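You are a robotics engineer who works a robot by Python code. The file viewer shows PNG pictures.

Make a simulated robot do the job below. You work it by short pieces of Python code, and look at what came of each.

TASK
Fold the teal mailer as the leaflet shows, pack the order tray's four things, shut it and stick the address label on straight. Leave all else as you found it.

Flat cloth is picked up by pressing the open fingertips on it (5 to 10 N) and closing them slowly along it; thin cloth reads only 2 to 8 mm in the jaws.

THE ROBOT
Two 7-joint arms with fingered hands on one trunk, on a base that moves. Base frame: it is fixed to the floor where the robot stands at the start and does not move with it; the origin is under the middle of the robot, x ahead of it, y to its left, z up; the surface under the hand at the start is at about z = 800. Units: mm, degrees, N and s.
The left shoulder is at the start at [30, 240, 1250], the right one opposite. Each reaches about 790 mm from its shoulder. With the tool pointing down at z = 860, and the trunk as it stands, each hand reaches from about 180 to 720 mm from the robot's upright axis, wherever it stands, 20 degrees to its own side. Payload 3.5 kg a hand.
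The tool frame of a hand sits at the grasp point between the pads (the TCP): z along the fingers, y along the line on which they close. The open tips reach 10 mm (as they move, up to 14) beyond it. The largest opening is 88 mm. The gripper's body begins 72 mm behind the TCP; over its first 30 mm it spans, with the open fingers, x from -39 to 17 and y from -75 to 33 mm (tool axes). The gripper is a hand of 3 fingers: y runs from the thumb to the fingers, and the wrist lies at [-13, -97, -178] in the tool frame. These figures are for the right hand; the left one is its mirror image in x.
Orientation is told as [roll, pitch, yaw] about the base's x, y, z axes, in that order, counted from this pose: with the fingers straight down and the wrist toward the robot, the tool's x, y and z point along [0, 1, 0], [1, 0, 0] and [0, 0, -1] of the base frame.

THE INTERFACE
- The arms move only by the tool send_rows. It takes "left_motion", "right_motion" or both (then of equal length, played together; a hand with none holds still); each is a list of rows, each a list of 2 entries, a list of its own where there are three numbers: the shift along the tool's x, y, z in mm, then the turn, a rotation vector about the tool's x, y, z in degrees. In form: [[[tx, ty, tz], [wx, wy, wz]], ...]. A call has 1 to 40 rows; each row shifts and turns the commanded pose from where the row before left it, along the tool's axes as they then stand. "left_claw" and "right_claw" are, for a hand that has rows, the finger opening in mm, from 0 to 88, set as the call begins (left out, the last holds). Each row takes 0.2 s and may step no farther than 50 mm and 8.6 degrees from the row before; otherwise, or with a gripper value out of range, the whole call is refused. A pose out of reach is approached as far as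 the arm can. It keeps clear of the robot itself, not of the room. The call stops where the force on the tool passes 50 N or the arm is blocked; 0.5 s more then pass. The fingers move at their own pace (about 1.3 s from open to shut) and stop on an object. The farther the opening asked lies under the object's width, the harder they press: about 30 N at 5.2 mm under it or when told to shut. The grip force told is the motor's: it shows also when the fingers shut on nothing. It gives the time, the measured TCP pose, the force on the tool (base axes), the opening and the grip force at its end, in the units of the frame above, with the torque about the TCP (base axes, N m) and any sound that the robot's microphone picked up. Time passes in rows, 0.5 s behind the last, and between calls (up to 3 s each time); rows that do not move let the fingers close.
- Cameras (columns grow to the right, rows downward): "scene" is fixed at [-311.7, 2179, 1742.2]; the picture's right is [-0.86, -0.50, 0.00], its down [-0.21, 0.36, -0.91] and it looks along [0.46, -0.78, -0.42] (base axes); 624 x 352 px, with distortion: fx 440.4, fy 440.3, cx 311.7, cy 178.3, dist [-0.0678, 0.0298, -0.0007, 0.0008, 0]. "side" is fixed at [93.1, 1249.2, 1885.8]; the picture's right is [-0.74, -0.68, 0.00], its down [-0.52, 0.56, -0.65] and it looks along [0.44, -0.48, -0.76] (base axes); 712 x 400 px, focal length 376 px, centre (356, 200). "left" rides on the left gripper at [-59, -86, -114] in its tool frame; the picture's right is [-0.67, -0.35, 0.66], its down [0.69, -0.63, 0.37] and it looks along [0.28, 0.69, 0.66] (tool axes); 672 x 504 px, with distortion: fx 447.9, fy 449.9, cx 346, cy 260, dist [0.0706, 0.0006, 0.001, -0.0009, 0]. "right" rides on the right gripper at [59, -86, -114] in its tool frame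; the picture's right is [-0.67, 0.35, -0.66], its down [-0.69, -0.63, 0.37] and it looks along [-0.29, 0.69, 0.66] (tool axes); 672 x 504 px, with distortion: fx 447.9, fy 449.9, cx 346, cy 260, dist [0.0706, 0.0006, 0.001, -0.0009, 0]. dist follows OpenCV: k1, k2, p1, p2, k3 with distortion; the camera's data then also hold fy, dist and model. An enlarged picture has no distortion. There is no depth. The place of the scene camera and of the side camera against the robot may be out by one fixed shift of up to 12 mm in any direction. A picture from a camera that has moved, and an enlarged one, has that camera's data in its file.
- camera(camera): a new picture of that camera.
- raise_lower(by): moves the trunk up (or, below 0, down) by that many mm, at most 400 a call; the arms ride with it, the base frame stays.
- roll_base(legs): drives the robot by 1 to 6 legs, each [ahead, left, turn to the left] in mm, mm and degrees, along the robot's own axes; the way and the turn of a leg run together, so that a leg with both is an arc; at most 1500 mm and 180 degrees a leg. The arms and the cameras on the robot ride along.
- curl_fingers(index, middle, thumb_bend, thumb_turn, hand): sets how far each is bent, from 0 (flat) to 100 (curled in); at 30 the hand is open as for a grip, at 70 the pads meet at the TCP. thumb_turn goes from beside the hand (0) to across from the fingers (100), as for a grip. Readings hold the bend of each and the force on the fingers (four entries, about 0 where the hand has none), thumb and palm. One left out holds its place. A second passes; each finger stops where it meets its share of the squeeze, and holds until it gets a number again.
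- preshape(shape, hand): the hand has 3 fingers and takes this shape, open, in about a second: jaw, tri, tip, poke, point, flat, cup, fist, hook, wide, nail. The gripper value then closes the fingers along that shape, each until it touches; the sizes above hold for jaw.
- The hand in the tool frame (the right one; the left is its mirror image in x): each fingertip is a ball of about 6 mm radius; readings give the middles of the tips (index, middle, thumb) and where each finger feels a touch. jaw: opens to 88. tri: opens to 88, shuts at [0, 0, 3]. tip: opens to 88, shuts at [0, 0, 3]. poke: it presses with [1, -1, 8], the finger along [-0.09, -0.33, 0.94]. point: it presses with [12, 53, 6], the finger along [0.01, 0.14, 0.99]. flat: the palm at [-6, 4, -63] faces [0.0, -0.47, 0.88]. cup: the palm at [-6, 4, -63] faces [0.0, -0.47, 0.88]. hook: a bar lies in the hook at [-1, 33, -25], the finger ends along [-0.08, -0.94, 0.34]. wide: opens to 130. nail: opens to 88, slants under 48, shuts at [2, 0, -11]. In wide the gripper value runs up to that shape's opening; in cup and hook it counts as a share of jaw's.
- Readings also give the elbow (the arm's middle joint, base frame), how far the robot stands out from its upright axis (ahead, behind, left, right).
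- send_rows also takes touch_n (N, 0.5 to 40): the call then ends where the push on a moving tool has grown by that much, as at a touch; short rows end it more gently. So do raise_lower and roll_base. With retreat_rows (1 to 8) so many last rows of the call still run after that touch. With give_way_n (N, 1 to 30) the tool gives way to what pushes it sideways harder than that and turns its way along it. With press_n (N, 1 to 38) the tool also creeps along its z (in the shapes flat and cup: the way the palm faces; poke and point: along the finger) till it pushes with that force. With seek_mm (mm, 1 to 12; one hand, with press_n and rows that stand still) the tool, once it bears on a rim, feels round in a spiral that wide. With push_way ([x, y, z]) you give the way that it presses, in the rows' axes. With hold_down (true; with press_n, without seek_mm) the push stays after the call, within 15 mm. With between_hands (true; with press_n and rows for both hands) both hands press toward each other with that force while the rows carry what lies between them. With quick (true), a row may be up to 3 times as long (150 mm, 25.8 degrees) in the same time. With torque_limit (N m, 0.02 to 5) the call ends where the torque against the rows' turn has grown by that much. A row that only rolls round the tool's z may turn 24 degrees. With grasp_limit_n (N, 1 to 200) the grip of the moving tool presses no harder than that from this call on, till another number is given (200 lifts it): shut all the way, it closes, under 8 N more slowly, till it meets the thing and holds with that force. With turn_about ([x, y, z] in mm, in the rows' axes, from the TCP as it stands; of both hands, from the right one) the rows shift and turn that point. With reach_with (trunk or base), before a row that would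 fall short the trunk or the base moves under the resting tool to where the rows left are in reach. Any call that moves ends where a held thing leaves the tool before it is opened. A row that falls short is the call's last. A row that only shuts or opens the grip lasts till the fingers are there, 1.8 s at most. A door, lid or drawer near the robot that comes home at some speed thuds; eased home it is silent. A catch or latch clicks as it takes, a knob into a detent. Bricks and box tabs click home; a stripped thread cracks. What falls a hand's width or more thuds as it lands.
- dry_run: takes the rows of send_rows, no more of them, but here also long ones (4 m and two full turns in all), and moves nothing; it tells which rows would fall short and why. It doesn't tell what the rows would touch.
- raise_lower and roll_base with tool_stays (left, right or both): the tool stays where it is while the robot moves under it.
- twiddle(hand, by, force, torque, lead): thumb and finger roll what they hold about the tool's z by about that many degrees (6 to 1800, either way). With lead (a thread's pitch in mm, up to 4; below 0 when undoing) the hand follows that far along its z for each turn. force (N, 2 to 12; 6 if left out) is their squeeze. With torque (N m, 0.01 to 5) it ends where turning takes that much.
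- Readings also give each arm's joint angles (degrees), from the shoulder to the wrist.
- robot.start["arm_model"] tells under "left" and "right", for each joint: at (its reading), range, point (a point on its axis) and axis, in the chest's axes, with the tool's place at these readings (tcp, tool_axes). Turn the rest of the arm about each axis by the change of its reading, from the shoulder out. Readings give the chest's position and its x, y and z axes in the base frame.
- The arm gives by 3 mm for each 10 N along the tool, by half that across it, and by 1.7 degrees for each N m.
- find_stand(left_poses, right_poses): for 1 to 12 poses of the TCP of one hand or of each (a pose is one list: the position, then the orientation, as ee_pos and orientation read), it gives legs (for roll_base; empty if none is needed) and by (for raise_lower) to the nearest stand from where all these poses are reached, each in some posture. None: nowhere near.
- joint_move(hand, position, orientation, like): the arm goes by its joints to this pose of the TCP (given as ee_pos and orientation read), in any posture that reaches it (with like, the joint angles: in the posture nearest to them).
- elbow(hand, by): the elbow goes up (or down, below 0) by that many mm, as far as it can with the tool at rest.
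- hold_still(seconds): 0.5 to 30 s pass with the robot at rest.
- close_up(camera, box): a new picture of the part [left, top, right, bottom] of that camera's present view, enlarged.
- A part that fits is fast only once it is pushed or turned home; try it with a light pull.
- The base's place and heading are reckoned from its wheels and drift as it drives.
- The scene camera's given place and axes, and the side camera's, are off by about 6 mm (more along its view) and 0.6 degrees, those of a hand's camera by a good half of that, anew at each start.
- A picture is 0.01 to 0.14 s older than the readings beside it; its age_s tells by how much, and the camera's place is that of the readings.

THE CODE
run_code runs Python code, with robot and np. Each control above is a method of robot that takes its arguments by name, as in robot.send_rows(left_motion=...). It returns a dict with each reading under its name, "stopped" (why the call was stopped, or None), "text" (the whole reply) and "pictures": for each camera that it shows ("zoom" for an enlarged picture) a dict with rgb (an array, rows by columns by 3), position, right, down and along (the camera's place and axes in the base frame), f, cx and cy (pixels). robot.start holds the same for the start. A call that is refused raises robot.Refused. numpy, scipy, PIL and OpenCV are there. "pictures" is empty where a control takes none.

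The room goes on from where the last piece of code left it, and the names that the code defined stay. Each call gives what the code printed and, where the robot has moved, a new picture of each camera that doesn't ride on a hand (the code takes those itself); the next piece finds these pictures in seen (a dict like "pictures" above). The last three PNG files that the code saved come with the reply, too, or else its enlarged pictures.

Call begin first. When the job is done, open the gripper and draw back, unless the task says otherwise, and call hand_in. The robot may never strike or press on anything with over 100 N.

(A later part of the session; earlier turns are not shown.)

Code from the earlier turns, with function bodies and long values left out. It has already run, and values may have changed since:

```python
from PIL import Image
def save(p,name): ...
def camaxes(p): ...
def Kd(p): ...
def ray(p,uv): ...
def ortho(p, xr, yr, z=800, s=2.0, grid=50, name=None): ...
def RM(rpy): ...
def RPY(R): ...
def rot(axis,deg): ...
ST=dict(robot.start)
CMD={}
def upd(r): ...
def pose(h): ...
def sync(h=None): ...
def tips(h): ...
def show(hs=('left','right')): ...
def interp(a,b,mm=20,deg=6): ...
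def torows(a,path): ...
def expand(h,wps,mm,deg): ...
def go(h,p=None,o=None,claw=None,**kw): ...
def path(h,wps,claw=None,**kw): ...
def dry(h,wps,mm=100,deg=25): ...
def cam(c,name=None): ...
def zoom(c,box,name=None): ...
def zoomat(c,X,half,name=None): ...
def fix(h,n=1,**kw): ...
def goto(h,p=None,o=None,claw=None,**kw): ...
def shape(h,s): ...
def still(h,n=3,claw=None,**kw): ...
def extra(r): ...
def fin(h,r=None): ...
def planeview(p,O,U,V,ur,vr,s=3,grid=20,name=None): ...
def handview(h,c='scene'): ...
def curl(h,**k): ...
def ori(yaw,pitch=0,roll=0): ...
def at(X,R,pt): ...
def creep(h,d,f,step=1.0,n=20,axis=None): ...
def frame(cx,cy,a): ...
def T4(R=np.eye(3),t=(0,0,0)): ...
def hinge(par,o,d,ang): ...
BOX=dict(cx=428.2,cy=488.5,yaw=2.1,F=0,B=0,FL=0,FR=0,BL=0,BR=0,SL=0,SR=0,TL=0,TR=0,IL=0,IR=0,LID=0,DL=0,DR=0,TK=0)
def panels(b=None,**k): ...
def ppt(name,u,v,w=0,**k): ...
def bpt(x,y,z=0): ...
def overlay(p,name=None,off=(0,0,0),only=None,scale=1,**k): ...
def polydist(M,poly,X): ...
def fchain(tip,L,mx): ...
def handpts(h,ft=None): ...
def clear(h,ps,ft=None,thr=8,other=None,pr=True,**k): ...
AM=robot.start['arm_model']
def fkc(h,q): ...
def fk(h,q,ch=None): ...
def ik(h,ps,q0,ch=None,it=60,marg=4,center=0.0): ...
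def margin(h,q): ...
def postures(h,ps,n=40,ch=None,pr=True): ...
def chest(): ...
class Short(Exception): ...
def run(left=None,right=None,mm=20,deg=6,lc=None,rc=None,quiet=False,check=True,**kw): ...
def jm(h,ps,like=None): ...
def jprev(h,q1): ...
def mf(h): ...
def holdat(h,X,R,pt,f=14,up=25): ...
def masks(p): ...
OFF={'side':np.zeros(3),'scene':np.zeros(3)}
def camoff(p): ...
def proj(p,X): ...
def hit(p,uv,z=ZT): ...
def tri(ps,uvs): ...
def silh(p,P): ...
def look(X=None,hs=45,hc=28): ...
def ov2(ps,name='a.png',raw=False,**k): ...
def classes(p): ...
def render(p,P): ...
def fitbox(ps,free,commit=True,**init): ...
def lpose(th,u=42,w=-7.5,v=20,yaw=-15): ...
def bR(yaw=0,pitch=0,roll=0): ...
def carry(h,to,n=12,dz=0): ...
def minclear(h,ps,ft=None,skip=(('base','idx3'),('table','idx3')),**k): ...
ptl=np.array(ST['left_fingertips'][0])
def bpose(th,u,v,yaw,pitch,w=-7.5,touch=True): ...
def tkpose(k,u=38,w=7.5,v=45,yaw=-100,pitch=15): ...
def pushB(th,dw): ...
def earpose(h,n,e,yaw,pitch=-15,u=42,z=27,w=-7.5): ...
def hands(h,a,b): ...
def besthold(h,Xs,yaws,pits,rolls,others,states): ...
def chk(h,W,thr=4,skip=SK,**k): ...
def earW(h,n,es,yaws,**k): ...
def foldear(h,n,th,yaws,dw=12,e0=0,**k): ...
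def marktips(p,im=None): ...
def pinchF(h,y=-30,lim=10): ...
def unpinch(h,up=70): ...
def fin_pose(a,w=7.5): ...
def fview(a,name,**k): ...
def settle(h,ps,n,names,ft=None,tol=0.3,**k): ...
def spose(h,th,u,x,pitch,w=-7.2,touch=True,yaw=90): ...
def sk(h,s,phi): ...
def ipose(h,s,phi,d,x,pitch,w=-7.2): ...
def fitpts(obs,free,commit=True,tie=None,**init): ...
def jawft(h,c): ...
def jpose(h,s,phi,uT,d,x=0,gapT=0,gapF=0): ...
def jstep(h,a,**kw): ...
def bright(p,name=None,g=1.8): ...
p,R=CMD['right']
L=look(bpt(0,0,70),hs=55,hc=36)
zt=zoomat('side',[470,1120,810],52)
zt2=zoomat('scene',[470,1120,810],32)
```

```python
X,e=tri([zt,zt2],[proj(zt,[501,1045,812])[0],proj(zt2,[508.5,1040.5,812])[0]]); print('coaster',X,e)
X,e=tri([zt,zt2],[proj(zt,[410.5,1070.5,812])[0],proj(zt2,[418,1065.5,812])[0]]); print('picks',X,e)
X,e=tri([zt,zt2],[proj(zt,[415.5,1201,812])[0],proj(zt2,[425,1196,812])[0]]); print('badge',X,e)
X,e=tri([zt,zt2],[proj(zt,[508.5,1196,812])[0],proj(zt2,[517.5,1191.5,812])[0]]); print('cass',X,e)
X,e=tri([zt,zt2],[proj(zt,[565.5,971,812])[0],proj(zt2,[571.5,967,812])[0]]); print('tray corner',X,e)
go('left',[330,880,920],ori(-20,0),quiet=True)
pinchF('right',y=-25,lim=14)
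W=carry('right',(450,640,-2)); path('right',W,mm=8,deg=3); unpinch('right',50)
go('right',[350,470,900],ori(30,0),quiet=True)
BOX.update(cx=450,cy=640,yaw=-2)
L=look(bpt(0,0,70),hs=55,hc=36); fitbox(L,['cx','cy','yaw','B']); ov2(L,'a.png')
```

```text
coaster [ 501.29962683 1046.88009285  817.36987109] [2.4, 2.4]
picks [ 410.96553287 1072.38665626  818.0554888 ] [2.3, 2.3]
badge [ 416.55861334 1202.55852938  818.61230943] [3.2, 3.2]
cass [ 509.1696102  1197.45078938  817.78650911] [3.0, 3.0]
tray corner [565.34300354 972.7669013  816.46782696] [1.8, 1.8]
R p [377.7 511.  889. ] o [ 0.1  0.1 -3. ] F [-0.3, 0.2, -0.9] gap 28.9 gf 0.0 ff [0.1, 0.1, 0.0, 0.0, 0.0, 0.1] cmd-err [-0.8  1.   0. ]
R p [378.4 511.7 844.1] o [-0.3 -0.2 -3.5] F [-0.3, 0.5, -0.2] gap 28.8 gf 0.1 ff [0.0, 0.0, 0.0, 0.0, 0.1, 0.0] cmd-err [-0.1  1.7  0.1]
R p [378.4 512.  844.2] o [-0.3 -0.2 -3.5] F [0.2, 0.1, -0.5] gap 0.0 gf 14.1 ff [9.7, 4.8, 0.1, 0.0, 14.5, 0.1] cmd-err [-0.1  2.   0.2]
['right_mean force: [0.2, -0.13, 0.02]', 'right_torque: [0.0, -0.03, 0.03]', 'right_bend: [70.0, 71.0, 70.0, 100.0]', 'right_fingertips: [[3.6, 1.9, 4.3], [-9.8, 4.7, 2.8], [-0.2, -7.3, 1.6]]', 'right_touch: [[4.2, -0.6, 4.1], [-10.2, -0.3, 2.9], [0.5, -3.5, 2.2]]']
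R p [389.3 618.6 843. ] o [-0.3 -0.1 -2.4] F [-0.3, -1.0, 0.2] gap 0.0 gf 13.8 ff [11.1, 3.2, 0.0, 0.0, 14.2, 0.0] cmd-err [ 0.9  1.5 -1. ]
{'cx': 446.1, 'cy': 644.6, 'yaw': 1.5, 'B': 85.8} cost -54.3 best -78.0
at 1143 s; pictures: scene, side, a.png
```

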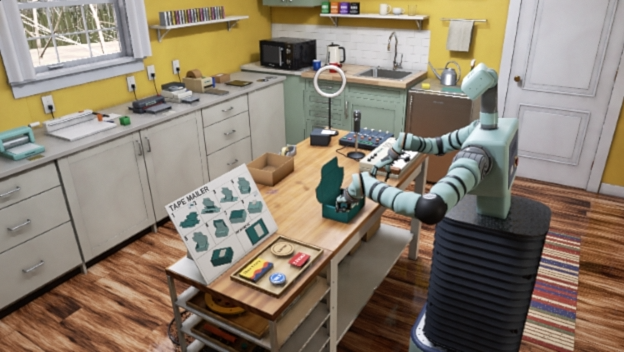

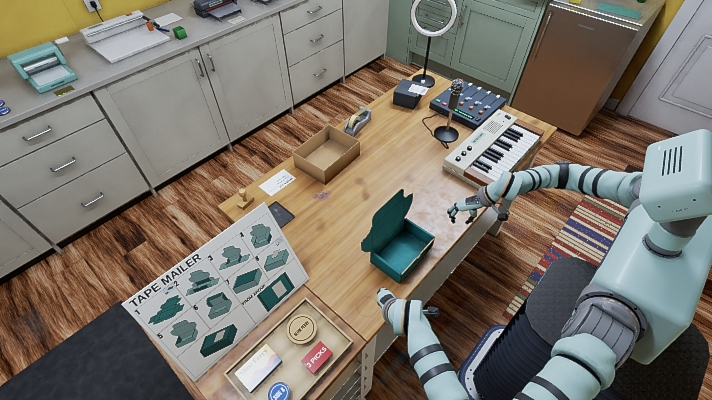

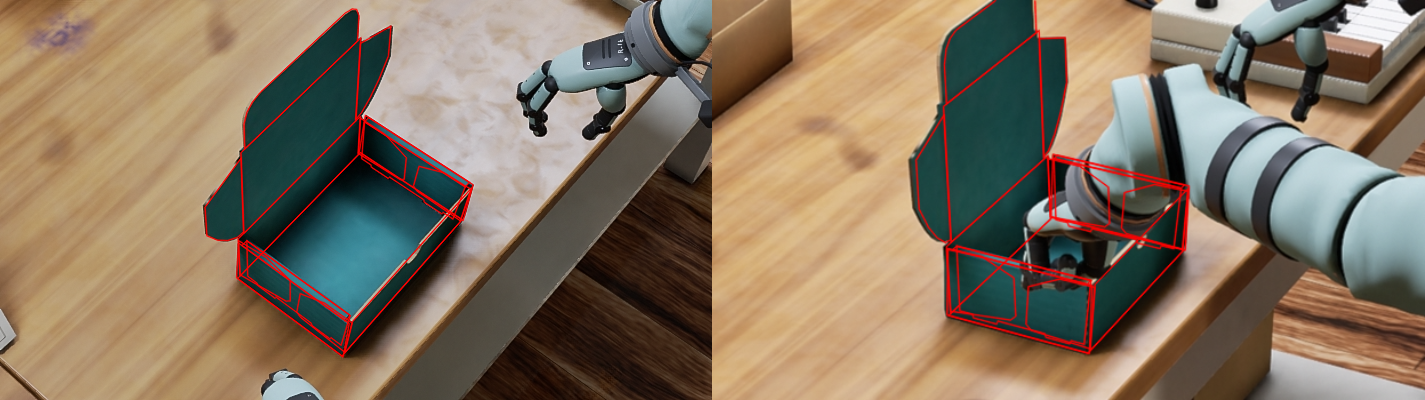

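```python
import inspect
print(BOX); print(OFF)
p=cam('side','side.png'); p2=cam('scene','scene.png')
```

```text
{'cx': 446.1, 'cy': 644.6, 'yaw': 1.5, 'F': 88, 'B': 85.8, 'FL': 91, 'FR': 90, 'BL': 95, 'BR': 91, 'SL': 90, 'SR': 90, 'TL': 90, 'TR': 90, 'IL': 90, 'IR': 90, 'LID': 0.3, 'DL': 1.0, 'DR': 0, 'TK': 0}
{'side': array([-4.87917459, -1.32294934,  1.16674004]), 'scene': array([-23.03403297,  -7.80772164,  -1.43125435])}
at 1143 s; pictures: side.png, scene.png
```

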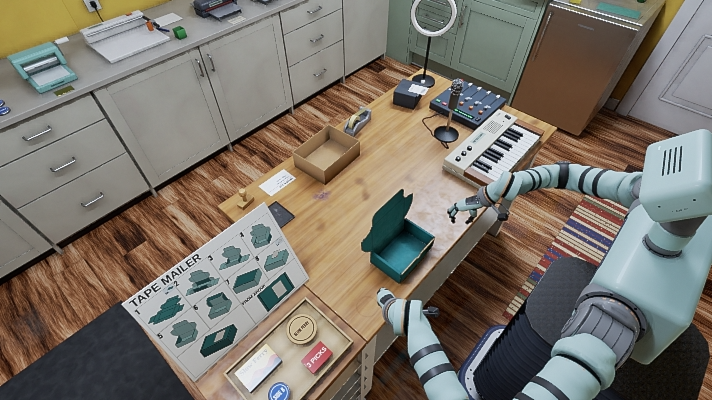

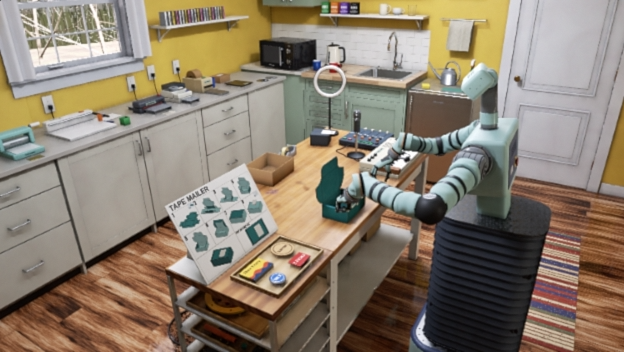

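```python
z=zoom('side',[120,200,310,390],'leaf.png')
```

```text
at 1143 s; pictures: leaf.png
```

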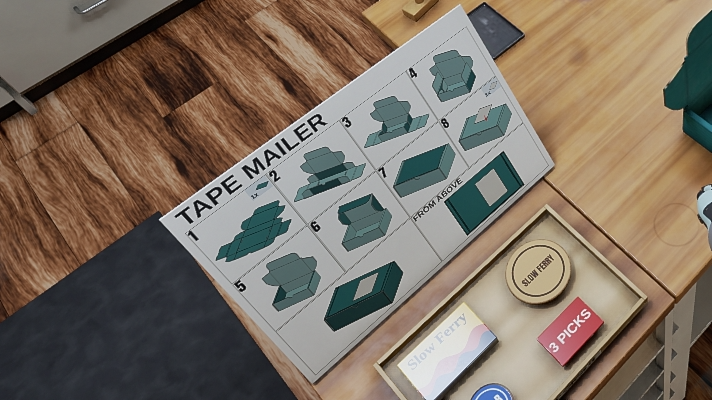

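```python
r=upd(robot.hold_still(seconds=0.5)); print(r['text'])
```

```text
time: 1143.2
left_ee_pos: [331.0, 880.2, 919.3]
left_orientation: [-0.4, -0.3, -20.4]
left_force: [0.0, -0.4, 0.5]
left_mean force: [0.14, -0.12, 0.04]
left_torque: [-0.04, 0.04, -0.02]
left_finger_gap: 80.8
left_gripper_force: 0.0
left_shape: point
left_bend: [30.0, 100.0, 98.0, 87.0]
left_finger forces: [0.1, 0.0, 0.0, 0.0, 0.0, 0.0]
left_fingertips: [[-11.8, 52.1, -0.4], [8.8, -6.6, -48.1], [-15.4, 26.3, -22.7]]
left_joint angles: [8.2, 85.8, -6.3, 114.7, 93.1, -57.5, 25.1]
left_elbow: [-25.1, 1033.9, 1123.0]
right_ee_pos: [349.3, 469.4, 901.4]
right_orientation: [0.0, -0.2, 30.3]
right_force: [0.3, -0.7, -0.4]
right_mean force: [-0.15, -0.2, 0.12]
right_torque: [0.0, -0.01, -0.01]
right_finger_gap: 29.9
right_gripper_force: 0.0
right_shape: jaw
right_bend: [56.0, 57.0, 55.0, 100.0]
right_finger forces: [0.1, 0.0, 0.0, 0.0, 0.1, 0.0]
right_fingertips: [[4.6, 21.2, 4.0], [-9.8, 21.3, 2.2], [0.5, -21.6, 2.5]]
right_joint angles: [55.0, 33.0, -46.8, 114.8, 67.2, -101.0, 73.4]
right_elbow: [177.0, 150.4, 989.3]
trunk travel left (down, up): [-228.0, 226.0]
robot x, y, heading: [-121.8, 498.4, -0.3]
stands out: [525.0, 259.0, 605.0, 410.0]
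chest position: [-109.0, 496.3, 1151.8]
chest axes: [[0.9904, -0.0031, -0.1382], [0.003, 1.0, -0.0011], [0.1382, 0.0006, 0.9904]]
at 1143 s; pictures: scene, side
```

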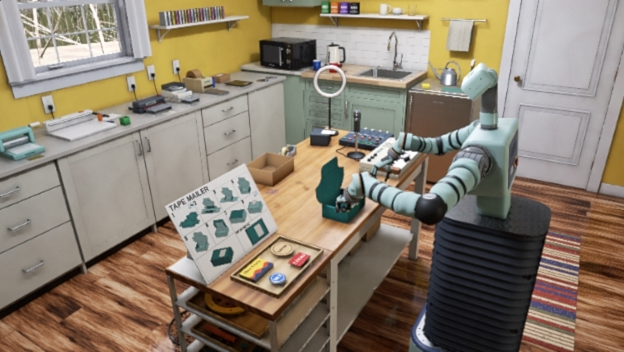

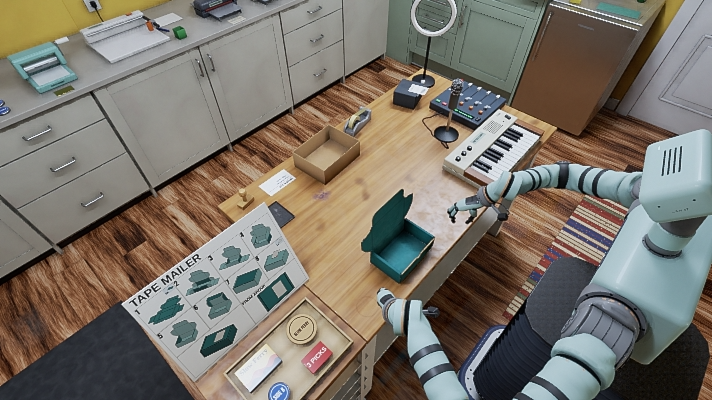

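```python
sync()
run(left=[((330,880,950),ori(-20)),((345,840,950),ori(0))],right=[((350,440,950),ori(25)),((345,200,950),ori(0))])
print(ST['left_joint angles'],ST['right_joint angles'])
shape('left','jaw')
r=upd(robot.roll_base(legs=[[70,235,0]])); extra(r); sync(); show(); print(ST['robot x, y, heading'])
```

```text
L p [345.3 839.1 949.9] o [ 0.3 -0.1  0. ] F [-0.6, 0.9, 0.4] gap 80.8 gf 0.0 ff [0.1, 0.0, 0.0, 0.1, 0.1, 0.0] cmd-err [ 0.3 -0.9 -0.1]
R p [343.9 199.3 950.3] o [-0.3  0.1  0. ] F [-0.6, -0.4, 0.8] gap 29.9 gf 0.0 ff [0.0, 0.0, 0.0, 0.0, 0.1, 0.0] cmd-err [-1.1 -0.7  0.3]
[26.7, 84.8, -18.9, 123.5, 80.1, -76.9, 70.5] [32.4, 71.2, -18.9, 127.0, 80.2, -96.1, 79.9]
L p [ 418.3 1067.8  947.7] o [ 0.2  0.  -0.6] F [0.2, -0.5, -0.8] gap 85.8 gf 0.0 ff [0.0, 0.1, 0.0, 0.0, 0.0, 0.0] cmd-err [0. 0. 0.]
R p [413.2 428.6 950.6] o [-0.4  0.1 -0.5] F [0.5, 0.2, 0.0] gap 29.9 gf 0.0 ff [0.1, 0.0, 0.0, 0.1, 0.1, 0.0] cmd-err [0. 0. 0.]
[-48.7, 724.4, -0.6]
at 1150 s; pictures: scene, side
```

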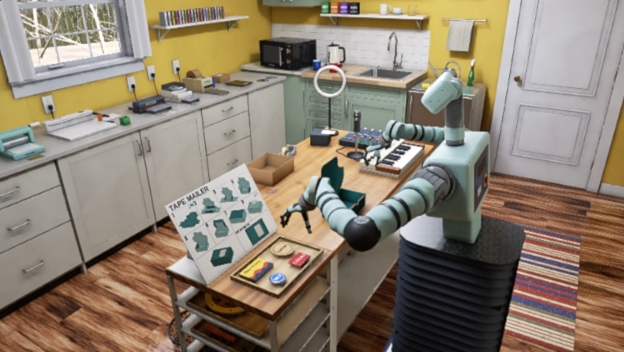

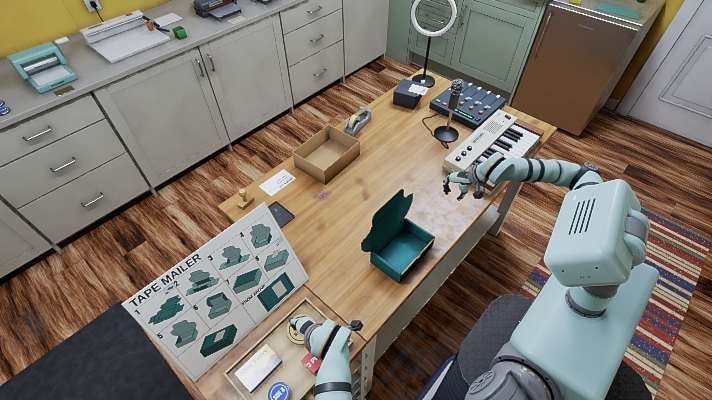

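```python
T1=cam('left','t1.png')
goto('left',(420,1180,930),ori(0)); print(ST['left_joint angles'])
T2=cam('left','t2.png')
im=marktips(zoomat('side',pose('left')[0],50)) if False else None
```

```text
L p [ 420.2 1178.8  933.1] o [0.2 0.1 0.1] F [0.4, 0.2, 0.1] gap 85.8 gf 0.1 ff [0.1, 0.0, 0.0, 0.0, 0.1, 0.1] cmd-err [ 0.2 -1.2  3.1]
[6.9, 93.7, -8.0, 108.5, 87.1, -54.0, 43.5]
at 1153 s; pictures: scene, side, t1.png, t2.png
```

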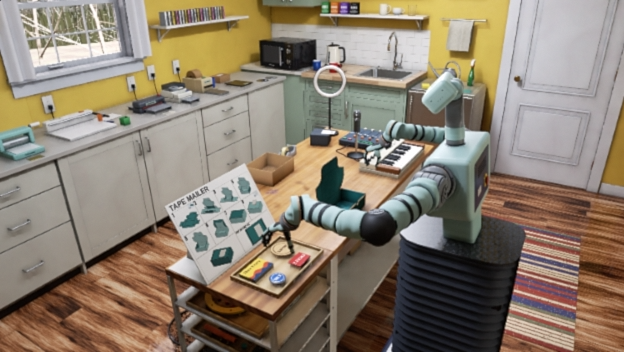

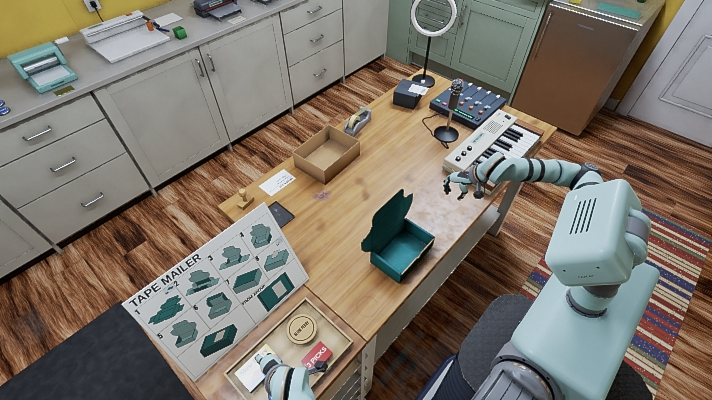

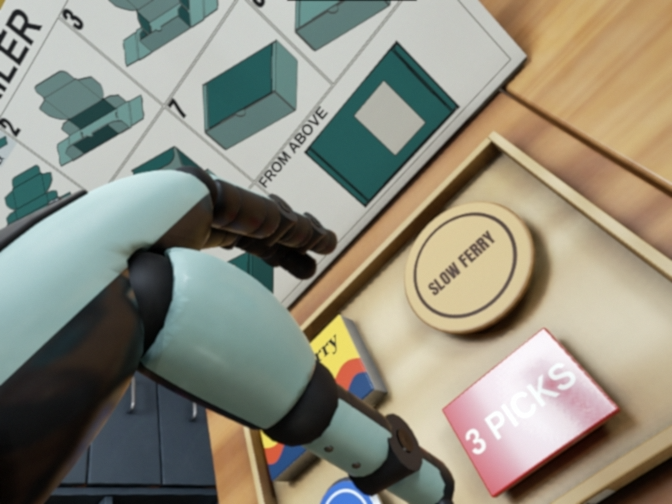

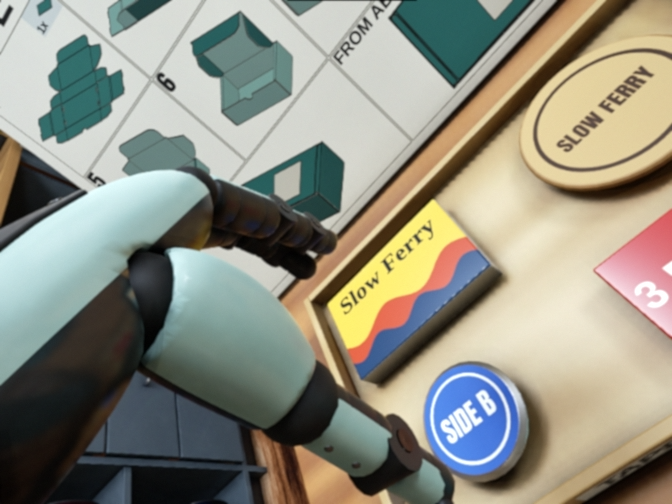

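```python
Z1=zoom('left',[290,170,560,372],'z1.png')
a=ortho(T2,(350,590),(960,1290),z=820,s=3,grid=20,name='o2.png')
a=ortho(T1,(350,590),(960,1290),z=820,s=3,grid=20,name='o1.png')
```

```text
at 1153 s; pictures: z1.png, o2.png, o1.png
```

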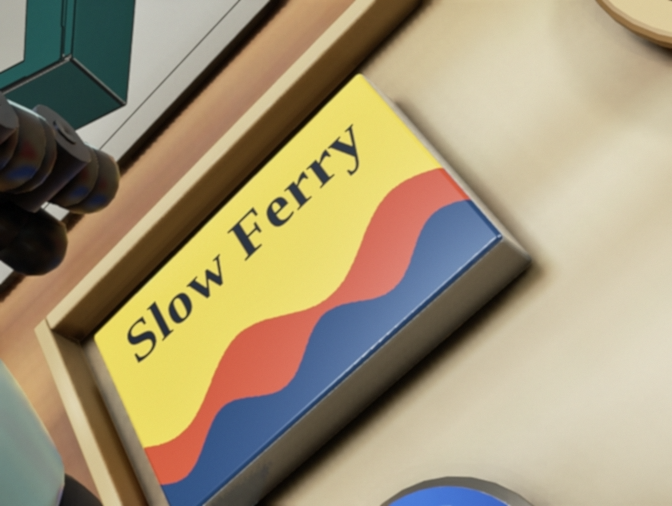

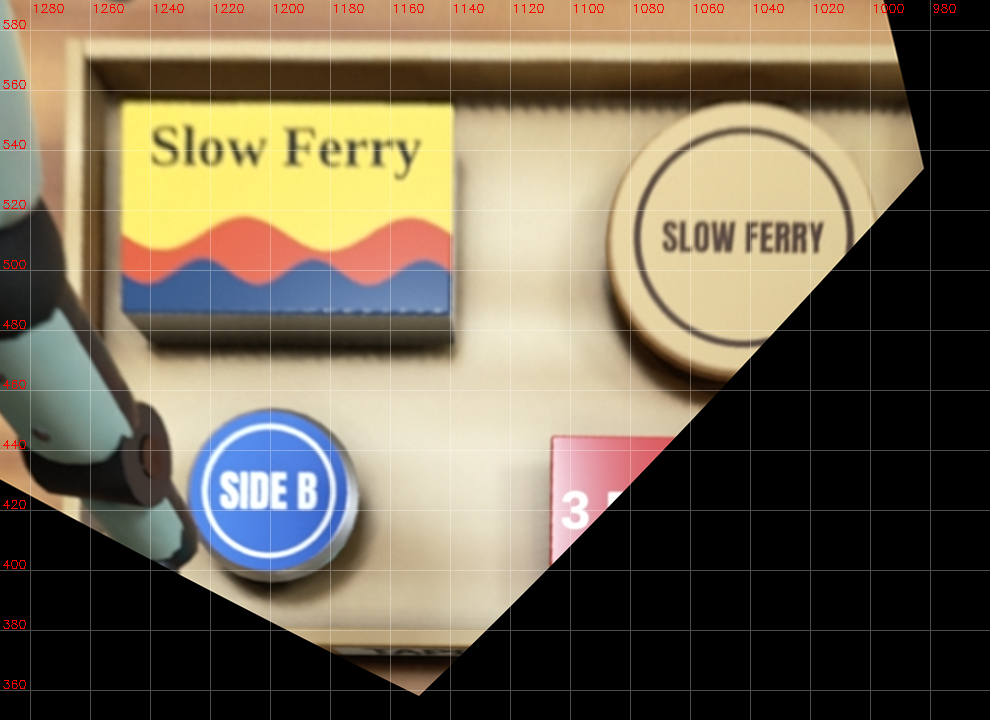

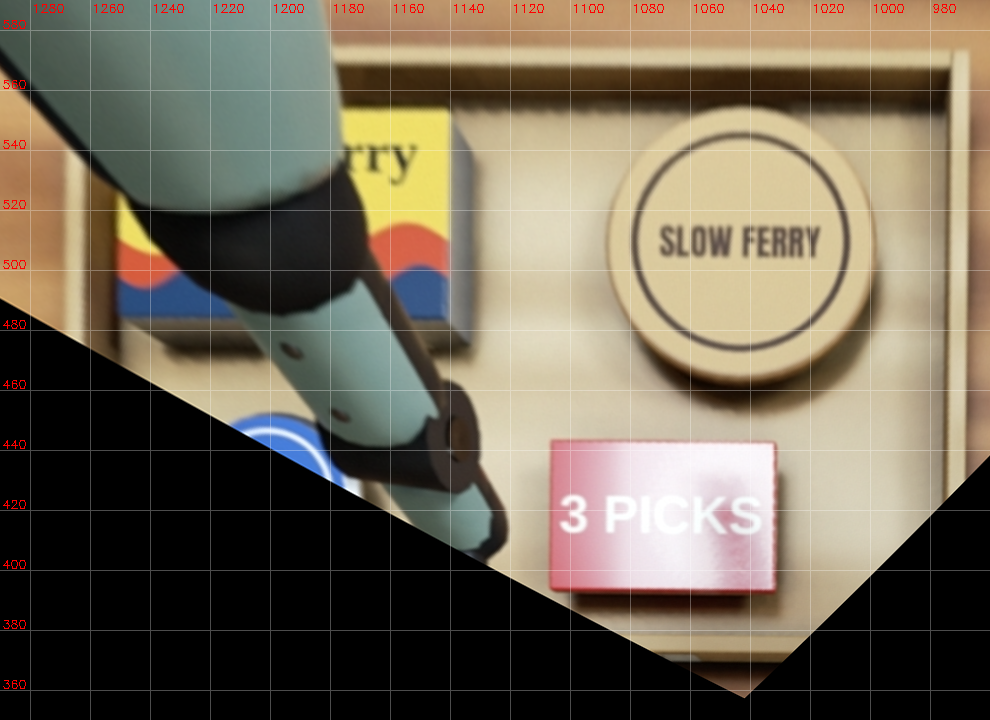

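```python
goto('left',(516,1195,880),ori(0),claw=76); print(ST['left_joint angles'])
goto('left',(516,1195,836),ori(0)); print(ST['left_joint angles'], np.round(tips('left'),1))
T3=cam('left'); Image.fromarray(marktips(T3)).save('t3.png')
zs=zoomat('scene',(520,1195,820),22); Image.fromarray(marktips(zs)).save('zs.png')
a=ortho(T3,(440,600),(1100,1290),z=820,s=4,grid=10,name='o3.png')
```

```text
L p [ 514.6 1196.9  879.3] o [ 0.1 -0.1 -0.1] F [-0.3, -0.9, 0.4] gap 76.2 gf 0.0 ff [0.0, 0.1, 0.0, 0.1, 0.0, 0.1] cmd-err [-1.4  1.9 -0.7]
[33.0, 71.5, -22.8, 82.5, 83.5, -62.4, 29.4]
L p [ 517.8 1194.4  836.2] o [0.1 0.2 0.2] F [0.2, -0.6, 0.0] gap 76.2 gf 0.1 ff [0.1, 0.1, 0.0, 0.0, 0.0, 0.1] cmd-err [ 1.8 -0.6  0.2]
[31.9, 67.1, -24.4, 78.8, 78.9, -58.0, 27.1] [[ 561.9 1189.5  831.3]
 [ 561.2 1203.3  832.6]
 [ 472.6 1193.6  835.3]]
at 1157 s; pictures: scene, side, t3.png, zs.png, o3.png
```

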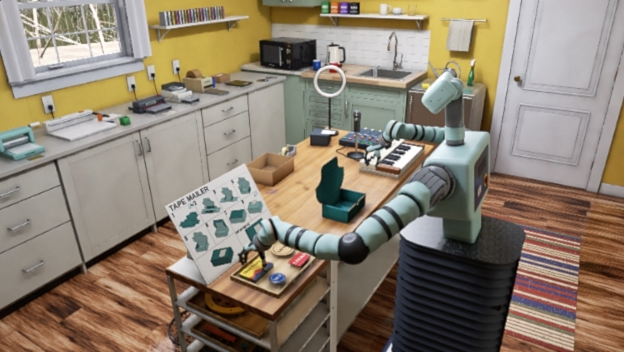

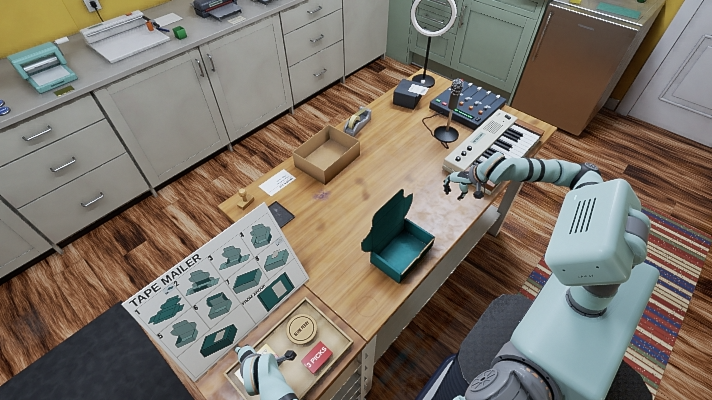

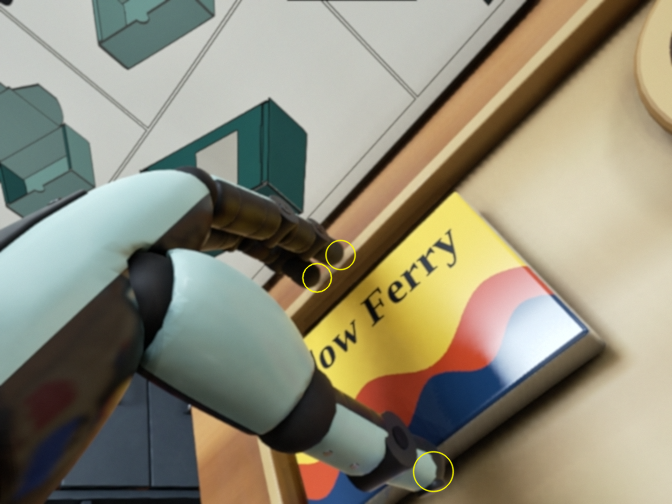

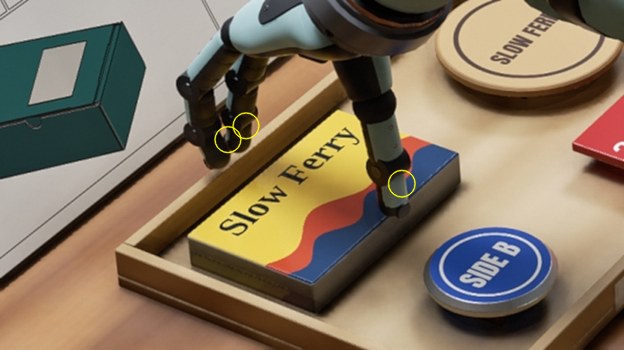

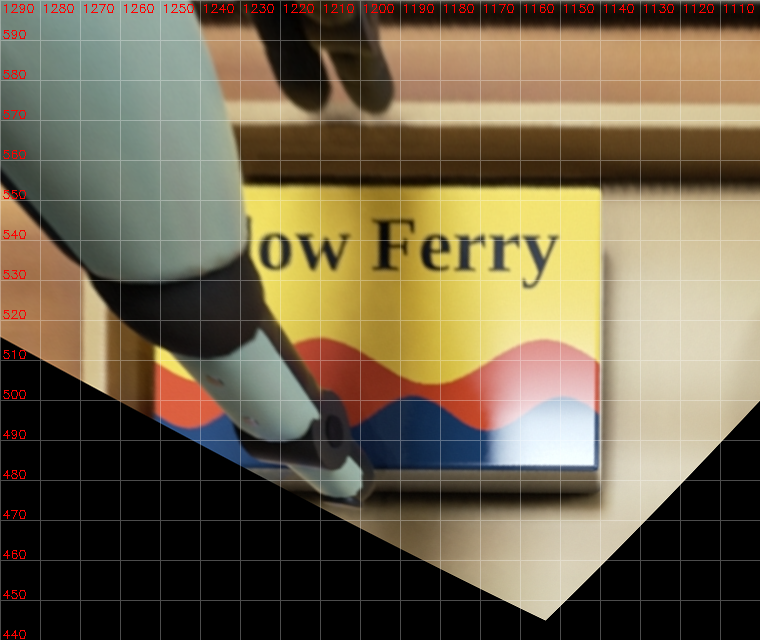

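```python
goto('left',(515,1195,834),ori(0))
r=go('left',(515,1195,815),ori(0),mm=1.5,touch_n=2.0)
still('left'); print(mf('left'),np.round(tips('left'),1)); print(r['text'][-600:])
T3=cam('left'); Image.fromarray(marktips(T3)).save('t3.png')
zs=zoomat('scene',(520,1195,820),22); Image.fromarray(marktips(zs)).save('zs.png')
```

```text
L p [ 514.6 1196.   834.1] o [ 0.4 -0.1  0.3] F [-0.4, 0.9, -0.3] gap 76.2 gf 0.0 ff [0.0, 0.0, 0.1, 0.0, 0.0, 0.0] cmd-err [-0.4  1.   0.1]
L p [ 514.8 1194.8  823.8] o [ 0.4 -0.1  0.2] F [-1.3, -0.2, 0.8] gap 75.7 gf 0.0 ff [0.3, 0.7, 0.0, 0.0, 0.0, 0.0] cmd-err [0. 0. 0.]
STOPPED stopped in row 8 (left hand): the force on the tool changed by as much as was asked; the commanded pose now lies on the row's line, as far along as the tool got
L p [ 514.8 1194.9  823.8] o [ 0.4 -0.1  0.2] F [-1.5, -0.1, 0.5] gap 75.6 gf 0.1 ff [0.1, 1.3, 0.0, 0.1, 0.1, 0.0] cmd-err [0.  0.1 0. ]
[-1.66 -0.14  0.21] [[ 557.3 1190.1  821.4]
 [ 557.6 1204.3  820.3]
 [ 469.6 1194.1  822.6]]
21.6, 2.5]]
right_joint angles: [32.4, 71.2, -19.0, 127.1, 80.2, -96.2, 80.1]
right_elbow: [114.5, 215.0, 1067.9]
left joints allow a turn about the tool's z of: [60.0, -130.0]
trunk travel left (down, up): [-228.0, 226.0]
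robot x, y, heading: [-48.7, 724.1, -0.6]
stands out: [623.0, 258.0, 567.0, 583.0]
chest position: [-37.8, 725.8, 1151.7]
chest axes: [[0.9903, -0.0115, -0.1382], [0.0116, 0.9999, -0.0002], [0.1382, -0.0014, 0.9904]]
stopped in row 8 (left hand): the force on the tool changed by as much as was asked; the commanded pose now lies on the row's line, as far along as the tool got
at 1161 s; pictures: scene, side, t3.png, zs.png
```

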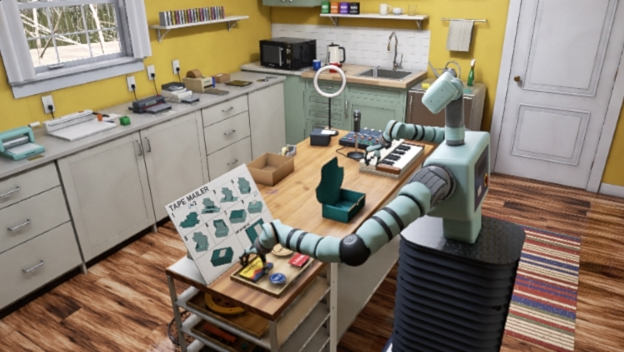

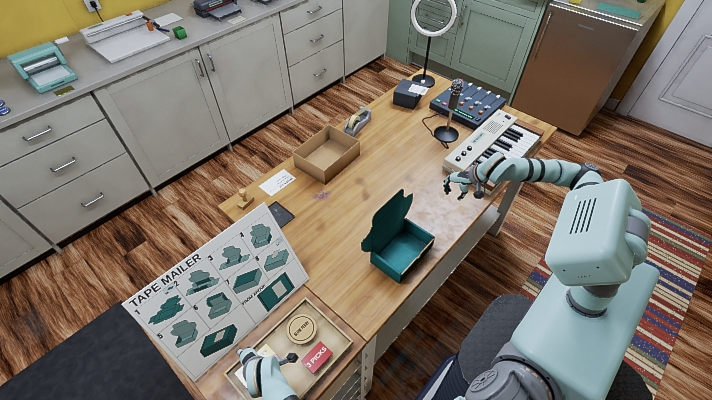

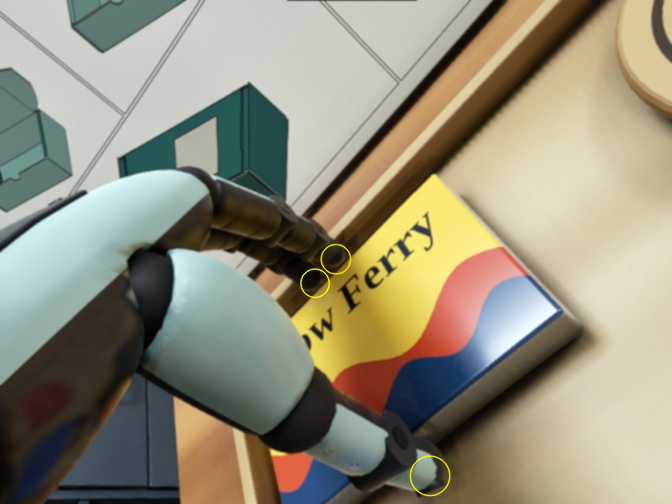

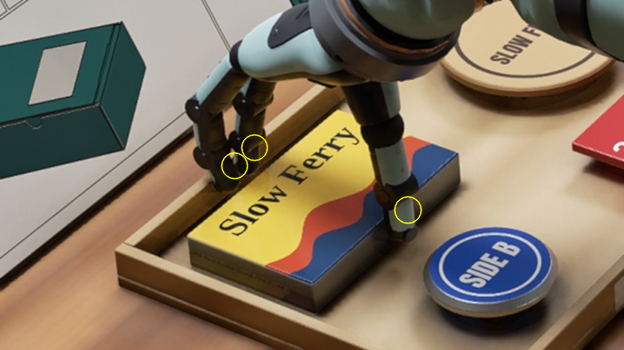

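```python
go('left',(513.0,1195,823),ori(0))
r=go('left',(513.0,1195,814),ori(0),mm=1.5,touch_n=3.0)
still('left'); print(mf('left'),np.round(tips('left'),1))
zs=zoomat('scene',(520,1195,820),22); Image.fromarray(marktips(zs)).save('zs.png')
```

```text
L p [ 512.4 1194.7  824.2] o [-0.3  0.  -0.1] F [-0.3, -0.6, 0.4] gap 76.6 gf 0.0 ff [0.0, 0.0, 0.0, 0.0, 0.0, 0.0] cmd-err [-0.6 -0.3  1.2]
L p [ 512.1 1195.8  819.1] o [-0.2 -0.1 -0.1] F [-1.8, -0.2, 0.1] gap 75.8 gf 0.1 ff [0.1, 1.8, 0.0, 0.0, 0.0, 0.0] cmd-err [0. 0. 0.]
STOPPED stopped in row 5 (left hand): the force on the tool changed by as much as was asked; the commanded pose now lies on the row's line, as far along as the tool got
L p [ 512.3 1195.7  819.1] o [-0.2  0.  -0.1] F [-1.7, -0.4, 0.8] gap 76.1 gf 0.1 ff [0.0, 1.5, 0.0, 0.1, 0.1, 0.0] cmd-err [ 0.2 -0.1  0. ]
[-1.56 -0.1   1.01] [[ 555.8 1190.5  816.6]
 [ 555.7 1204.8  815.2]
 [ 467.1 1195.2  818. ]]
at 1164 s; pictures: scene, side, zs.png
```

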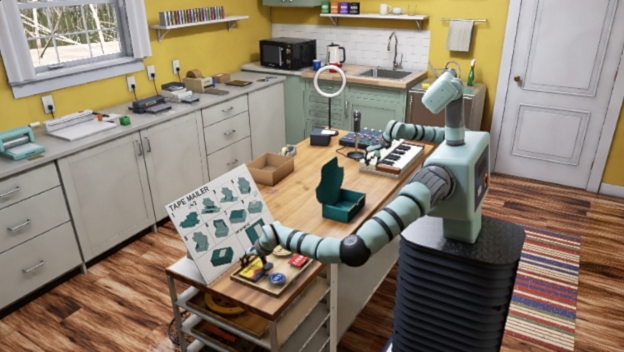

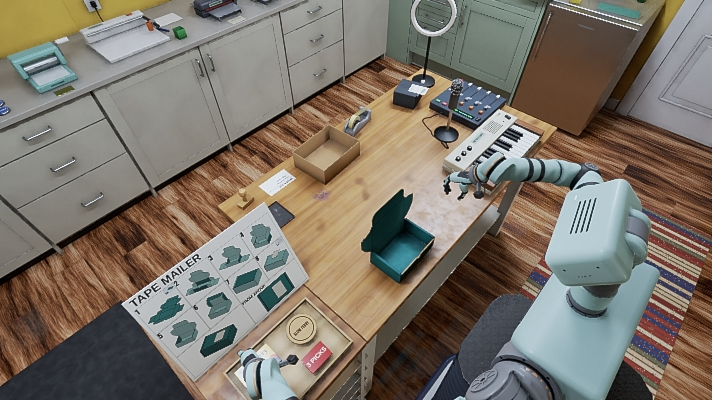

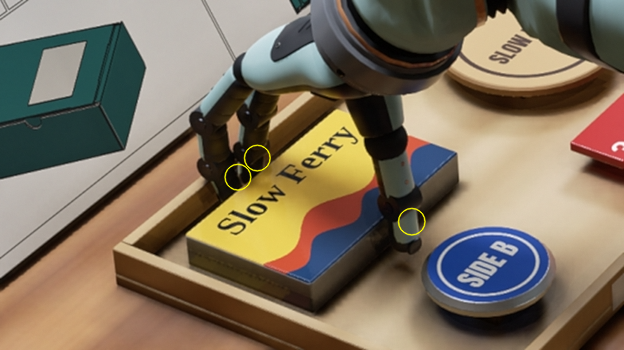

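```python
go('left',(509.0,1195,819),ori(0))
r=go('left',(508.0,1195,815),ori(0),mm=1.5,touch_n=4.0)
still('left'); print(mf('left'),np.round(tips('left'),1))
still('left',n=6,claw=50,grasp_limit_n=12); print(mf('left'),np.round(tips('left'),1))
zs=zoomat('scene',(520,1195,820),22); Image.fromarray(marktips(zs)).save('zs.png')
T3=cam('left'); Image.fromarray(marktips(T3)).save('t3.png')
```

```text
L p [ 509.6 1193.7  819.3] o [ 0.2  0.2 -0.1] F [0.6, 0.7, -0.8] gap 76.2 gf 0.0 ff [0.1, 0.0, 0.0, 0.0, 0.0, 0.0] cmd-err [ 0.6 -1.3  0.3]
L p [ 508.9 1194.5  815.4] o [ 0.3  0.1 -0.2] F [0.1, 0.4, 2.1] gap 75.7 gf 0.0 ff [0.3, 1.7, 0.0, 0.0, 0.0, 0.1] cmd-err [ 0.9 -0.5  0.4]
L p [ 508.8 1193.8  816.1] o [ 0.3  0.  -0.1] F [0.0, 1.6, 2.2] gap 76.1 gf 0.0 ff [0.1, 2.9, 0.0, 0.0, 0.0, 0.1] cmd-err [ 0.8 -1.2  1.1]
[-0.17  1.09  2.55] [[ 552.3 1188.6  813.6]
 [ 553.  1202.5  811.7]
 [ 463.6 1193.3  815. ]]
L p [ 509.4 1194.   814.5] o [ 0.3  0.1 -0.2] F [0.0, -0.2, 3.0] gap 66.0 gf 12.0 ff [8.4, 5.1, 0.0, 0.0, 11.1, 0.1] cmd-err [ 1.4 -1.  -0.5]
[ 0.12 -0.04  2.57] [[ 547.4 1189.   811.4]
 [ 547.8 1203.5  811.8]
 [ 471.9 1194.1  811.4]]
at 1168 s; pictures: scene, side, zs.png, t3.png
```

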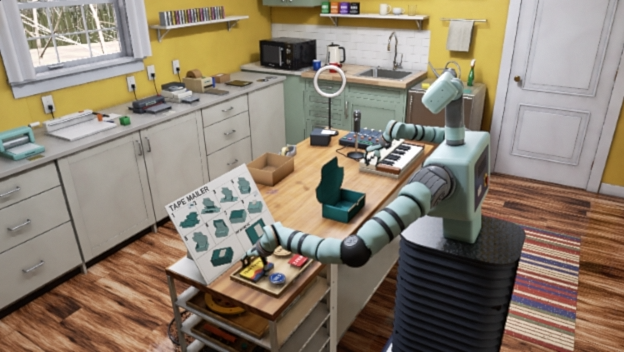

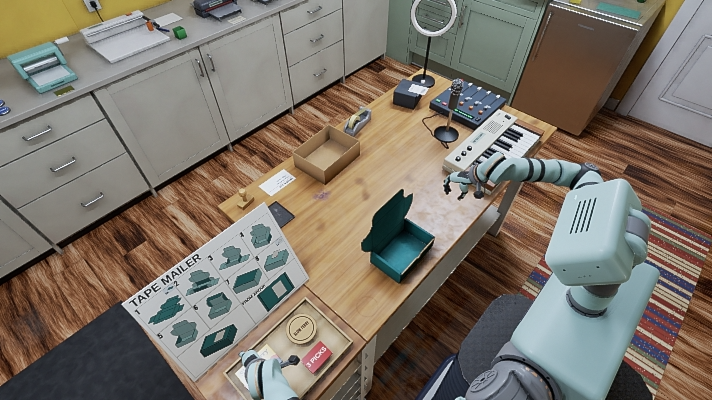

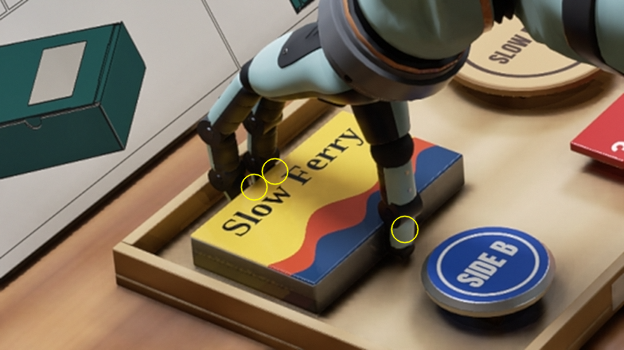

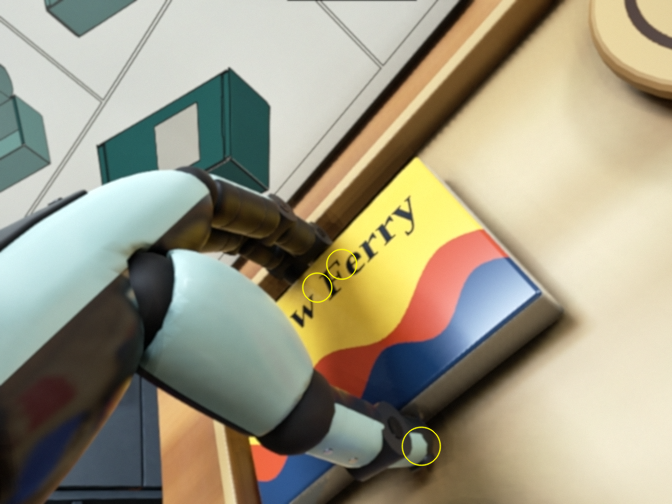

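```python
go('left',(508,1194,860),ori(0),mm=8); print(mf('left'))
go('left',(470,1150,920),ori(0),mm=15)
go('left',(430,800,930),ori(0),mm=25); print(ST['left_joint angles'])
goto('left',(400,740,930),ori(0)); print(ST['left_joint angles'])
B1=cam('left','b1.png')
L=look(bpt(20,0,40),50,32)
ov2([B1]+L,'a.png')
```

```text
L p [ 508.8 1193.4  858.3] o [ 0.2  0.2 -0.1] F [0.6, 0.7, -0.4] gap 65.9 gf 11.9 ff [8.2, 3.3, 0.0, 0.0, 11.4, 0.1] cmd-err [ 0.8 -0.6 -1.7]
[ 0.12 -0.04  2.57]
L p [ 470.5 1147.2  919.5] o [ 0.3  0.1 -0.1] F [0.2, 0.7, -1.4] gap 65.9 gf 12.5 ff [8.3, 3.3, 0.0, 0.0, 11.4, 0.0] cmd-err [ 0.5 -2.8 -0.5]
L p [431.3 799.7 928.8] o [ 0.   0.2 -0.2] F [-0.3, 0.1, -0.5] gap 64.1 gf 12.1 ff [7.7, 2.7, 0.0, 0.0, 10.4, 0.0] cmd-err [ 1.3 -0.3 -1.2]
[62.8, 40.1, -52.0, 119.3, 77.2, -122.7, 117.5]
L p [400.1 740.  930.1] o [0.1 0.  0. ] F [-0.6, -1.2, -0.1] gap 64.2 gf 12.1 ff [7.7, 2.8, 0.0, 0.0, 10.4, 0.1] cmd-err [0.1 0.  0.1]
[68.6, 31.2, -58.5, 118.5, 82.3, -132.5, 132.4]
at 1178 s; pictures: scene, side, b1.png
```

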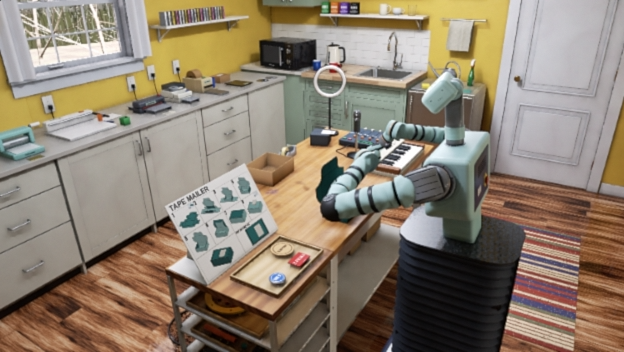

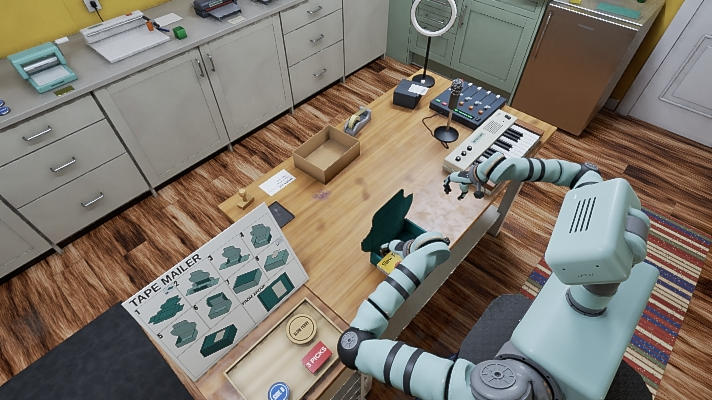

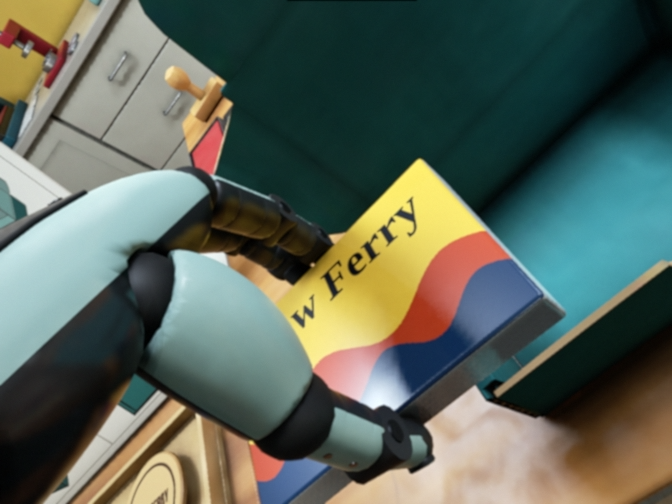

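```python
print(AM['left']['range'])
dry('left',[((446,645,900),ori(1.5)),((446,645,815),ori(1.5))])
q,e=ik('left',(np.array([450,645,815.]),ori(1.5)),np.array(ST['left_joint angles'])); print(np.round(q),e)
postures('left',(np.array([450,645,815.]),ori(1.5)))
```

```text
[[-66.0, 170.0], [-23.0, 147.0], [-147.0, 147.0], [2.0, 144.0], [-164.0, 164.0], [-164.0, 164.0], [-172.0, 172.0]]
dry: every row is in reach
left fingertips at the last pose, as now bent (base frame): [[486.0, 641.0, 812.0], [486.0, 655.0, 813.0], [409.0, 644.0, 814.0]]
[  66.   11.  -65.   83.   54. -106.  114.] 0.1669425552050699
[  61.    8.  -59.   83.   49. -108.  110.] margin 31 elbow [262. 927. 970.]
[  47.   -4.  -40.   82.   29. -110.   91.] margin 19 elbow [202. 888. 917.]
[  38.  -18.  -25.   82.    8. -104.   72.] margin 5 elbow [151. 838. 902.]
[  60.    8.  -58.   83.  159.  109. -141.] margin 5 elbow [259. 926. 967.]
[  42.  -10.  -33.   82.  130.  108. -167.] margin 5 elbow [177. 866. 906.]
at 1178 s; pictures: scene, side
```

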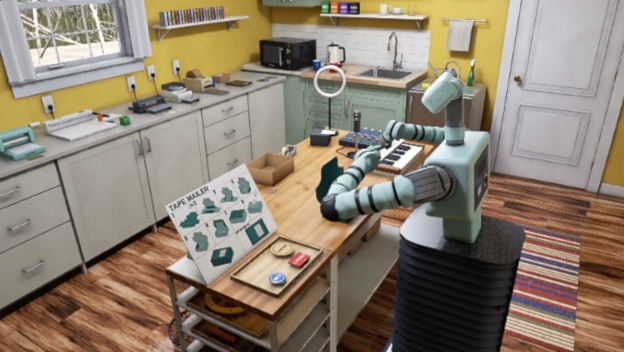

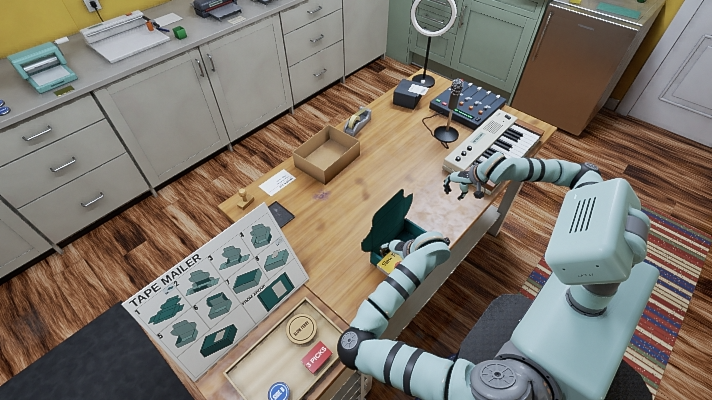

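```python
goto('right',(400,450,950),ori(55)); print(ST['right_joint angles'])
B2=cam('right'); B1=cam('left')
ov2([B1,B2],'b12.png')
L=look(bpt(20,0,40),50,32)
ov2(L,'b34.png')
```

```text
R p [399.1 450.5 950.3] o [ 0.   0.2 54.8] F [-0.1, 0.2, -0.3] gap 29.9 gf 0.1 ff [0.1, 0.0, 0.0, 0.0, 0.0, 0.1] cmd-err [-0.9  0.5  0.3]
[30.7, 67.8, -12.5, 114.9, 111.3, -85.3, 7.4]
at 1182 s; pictures: scene, side, b12.png, b34.png
```

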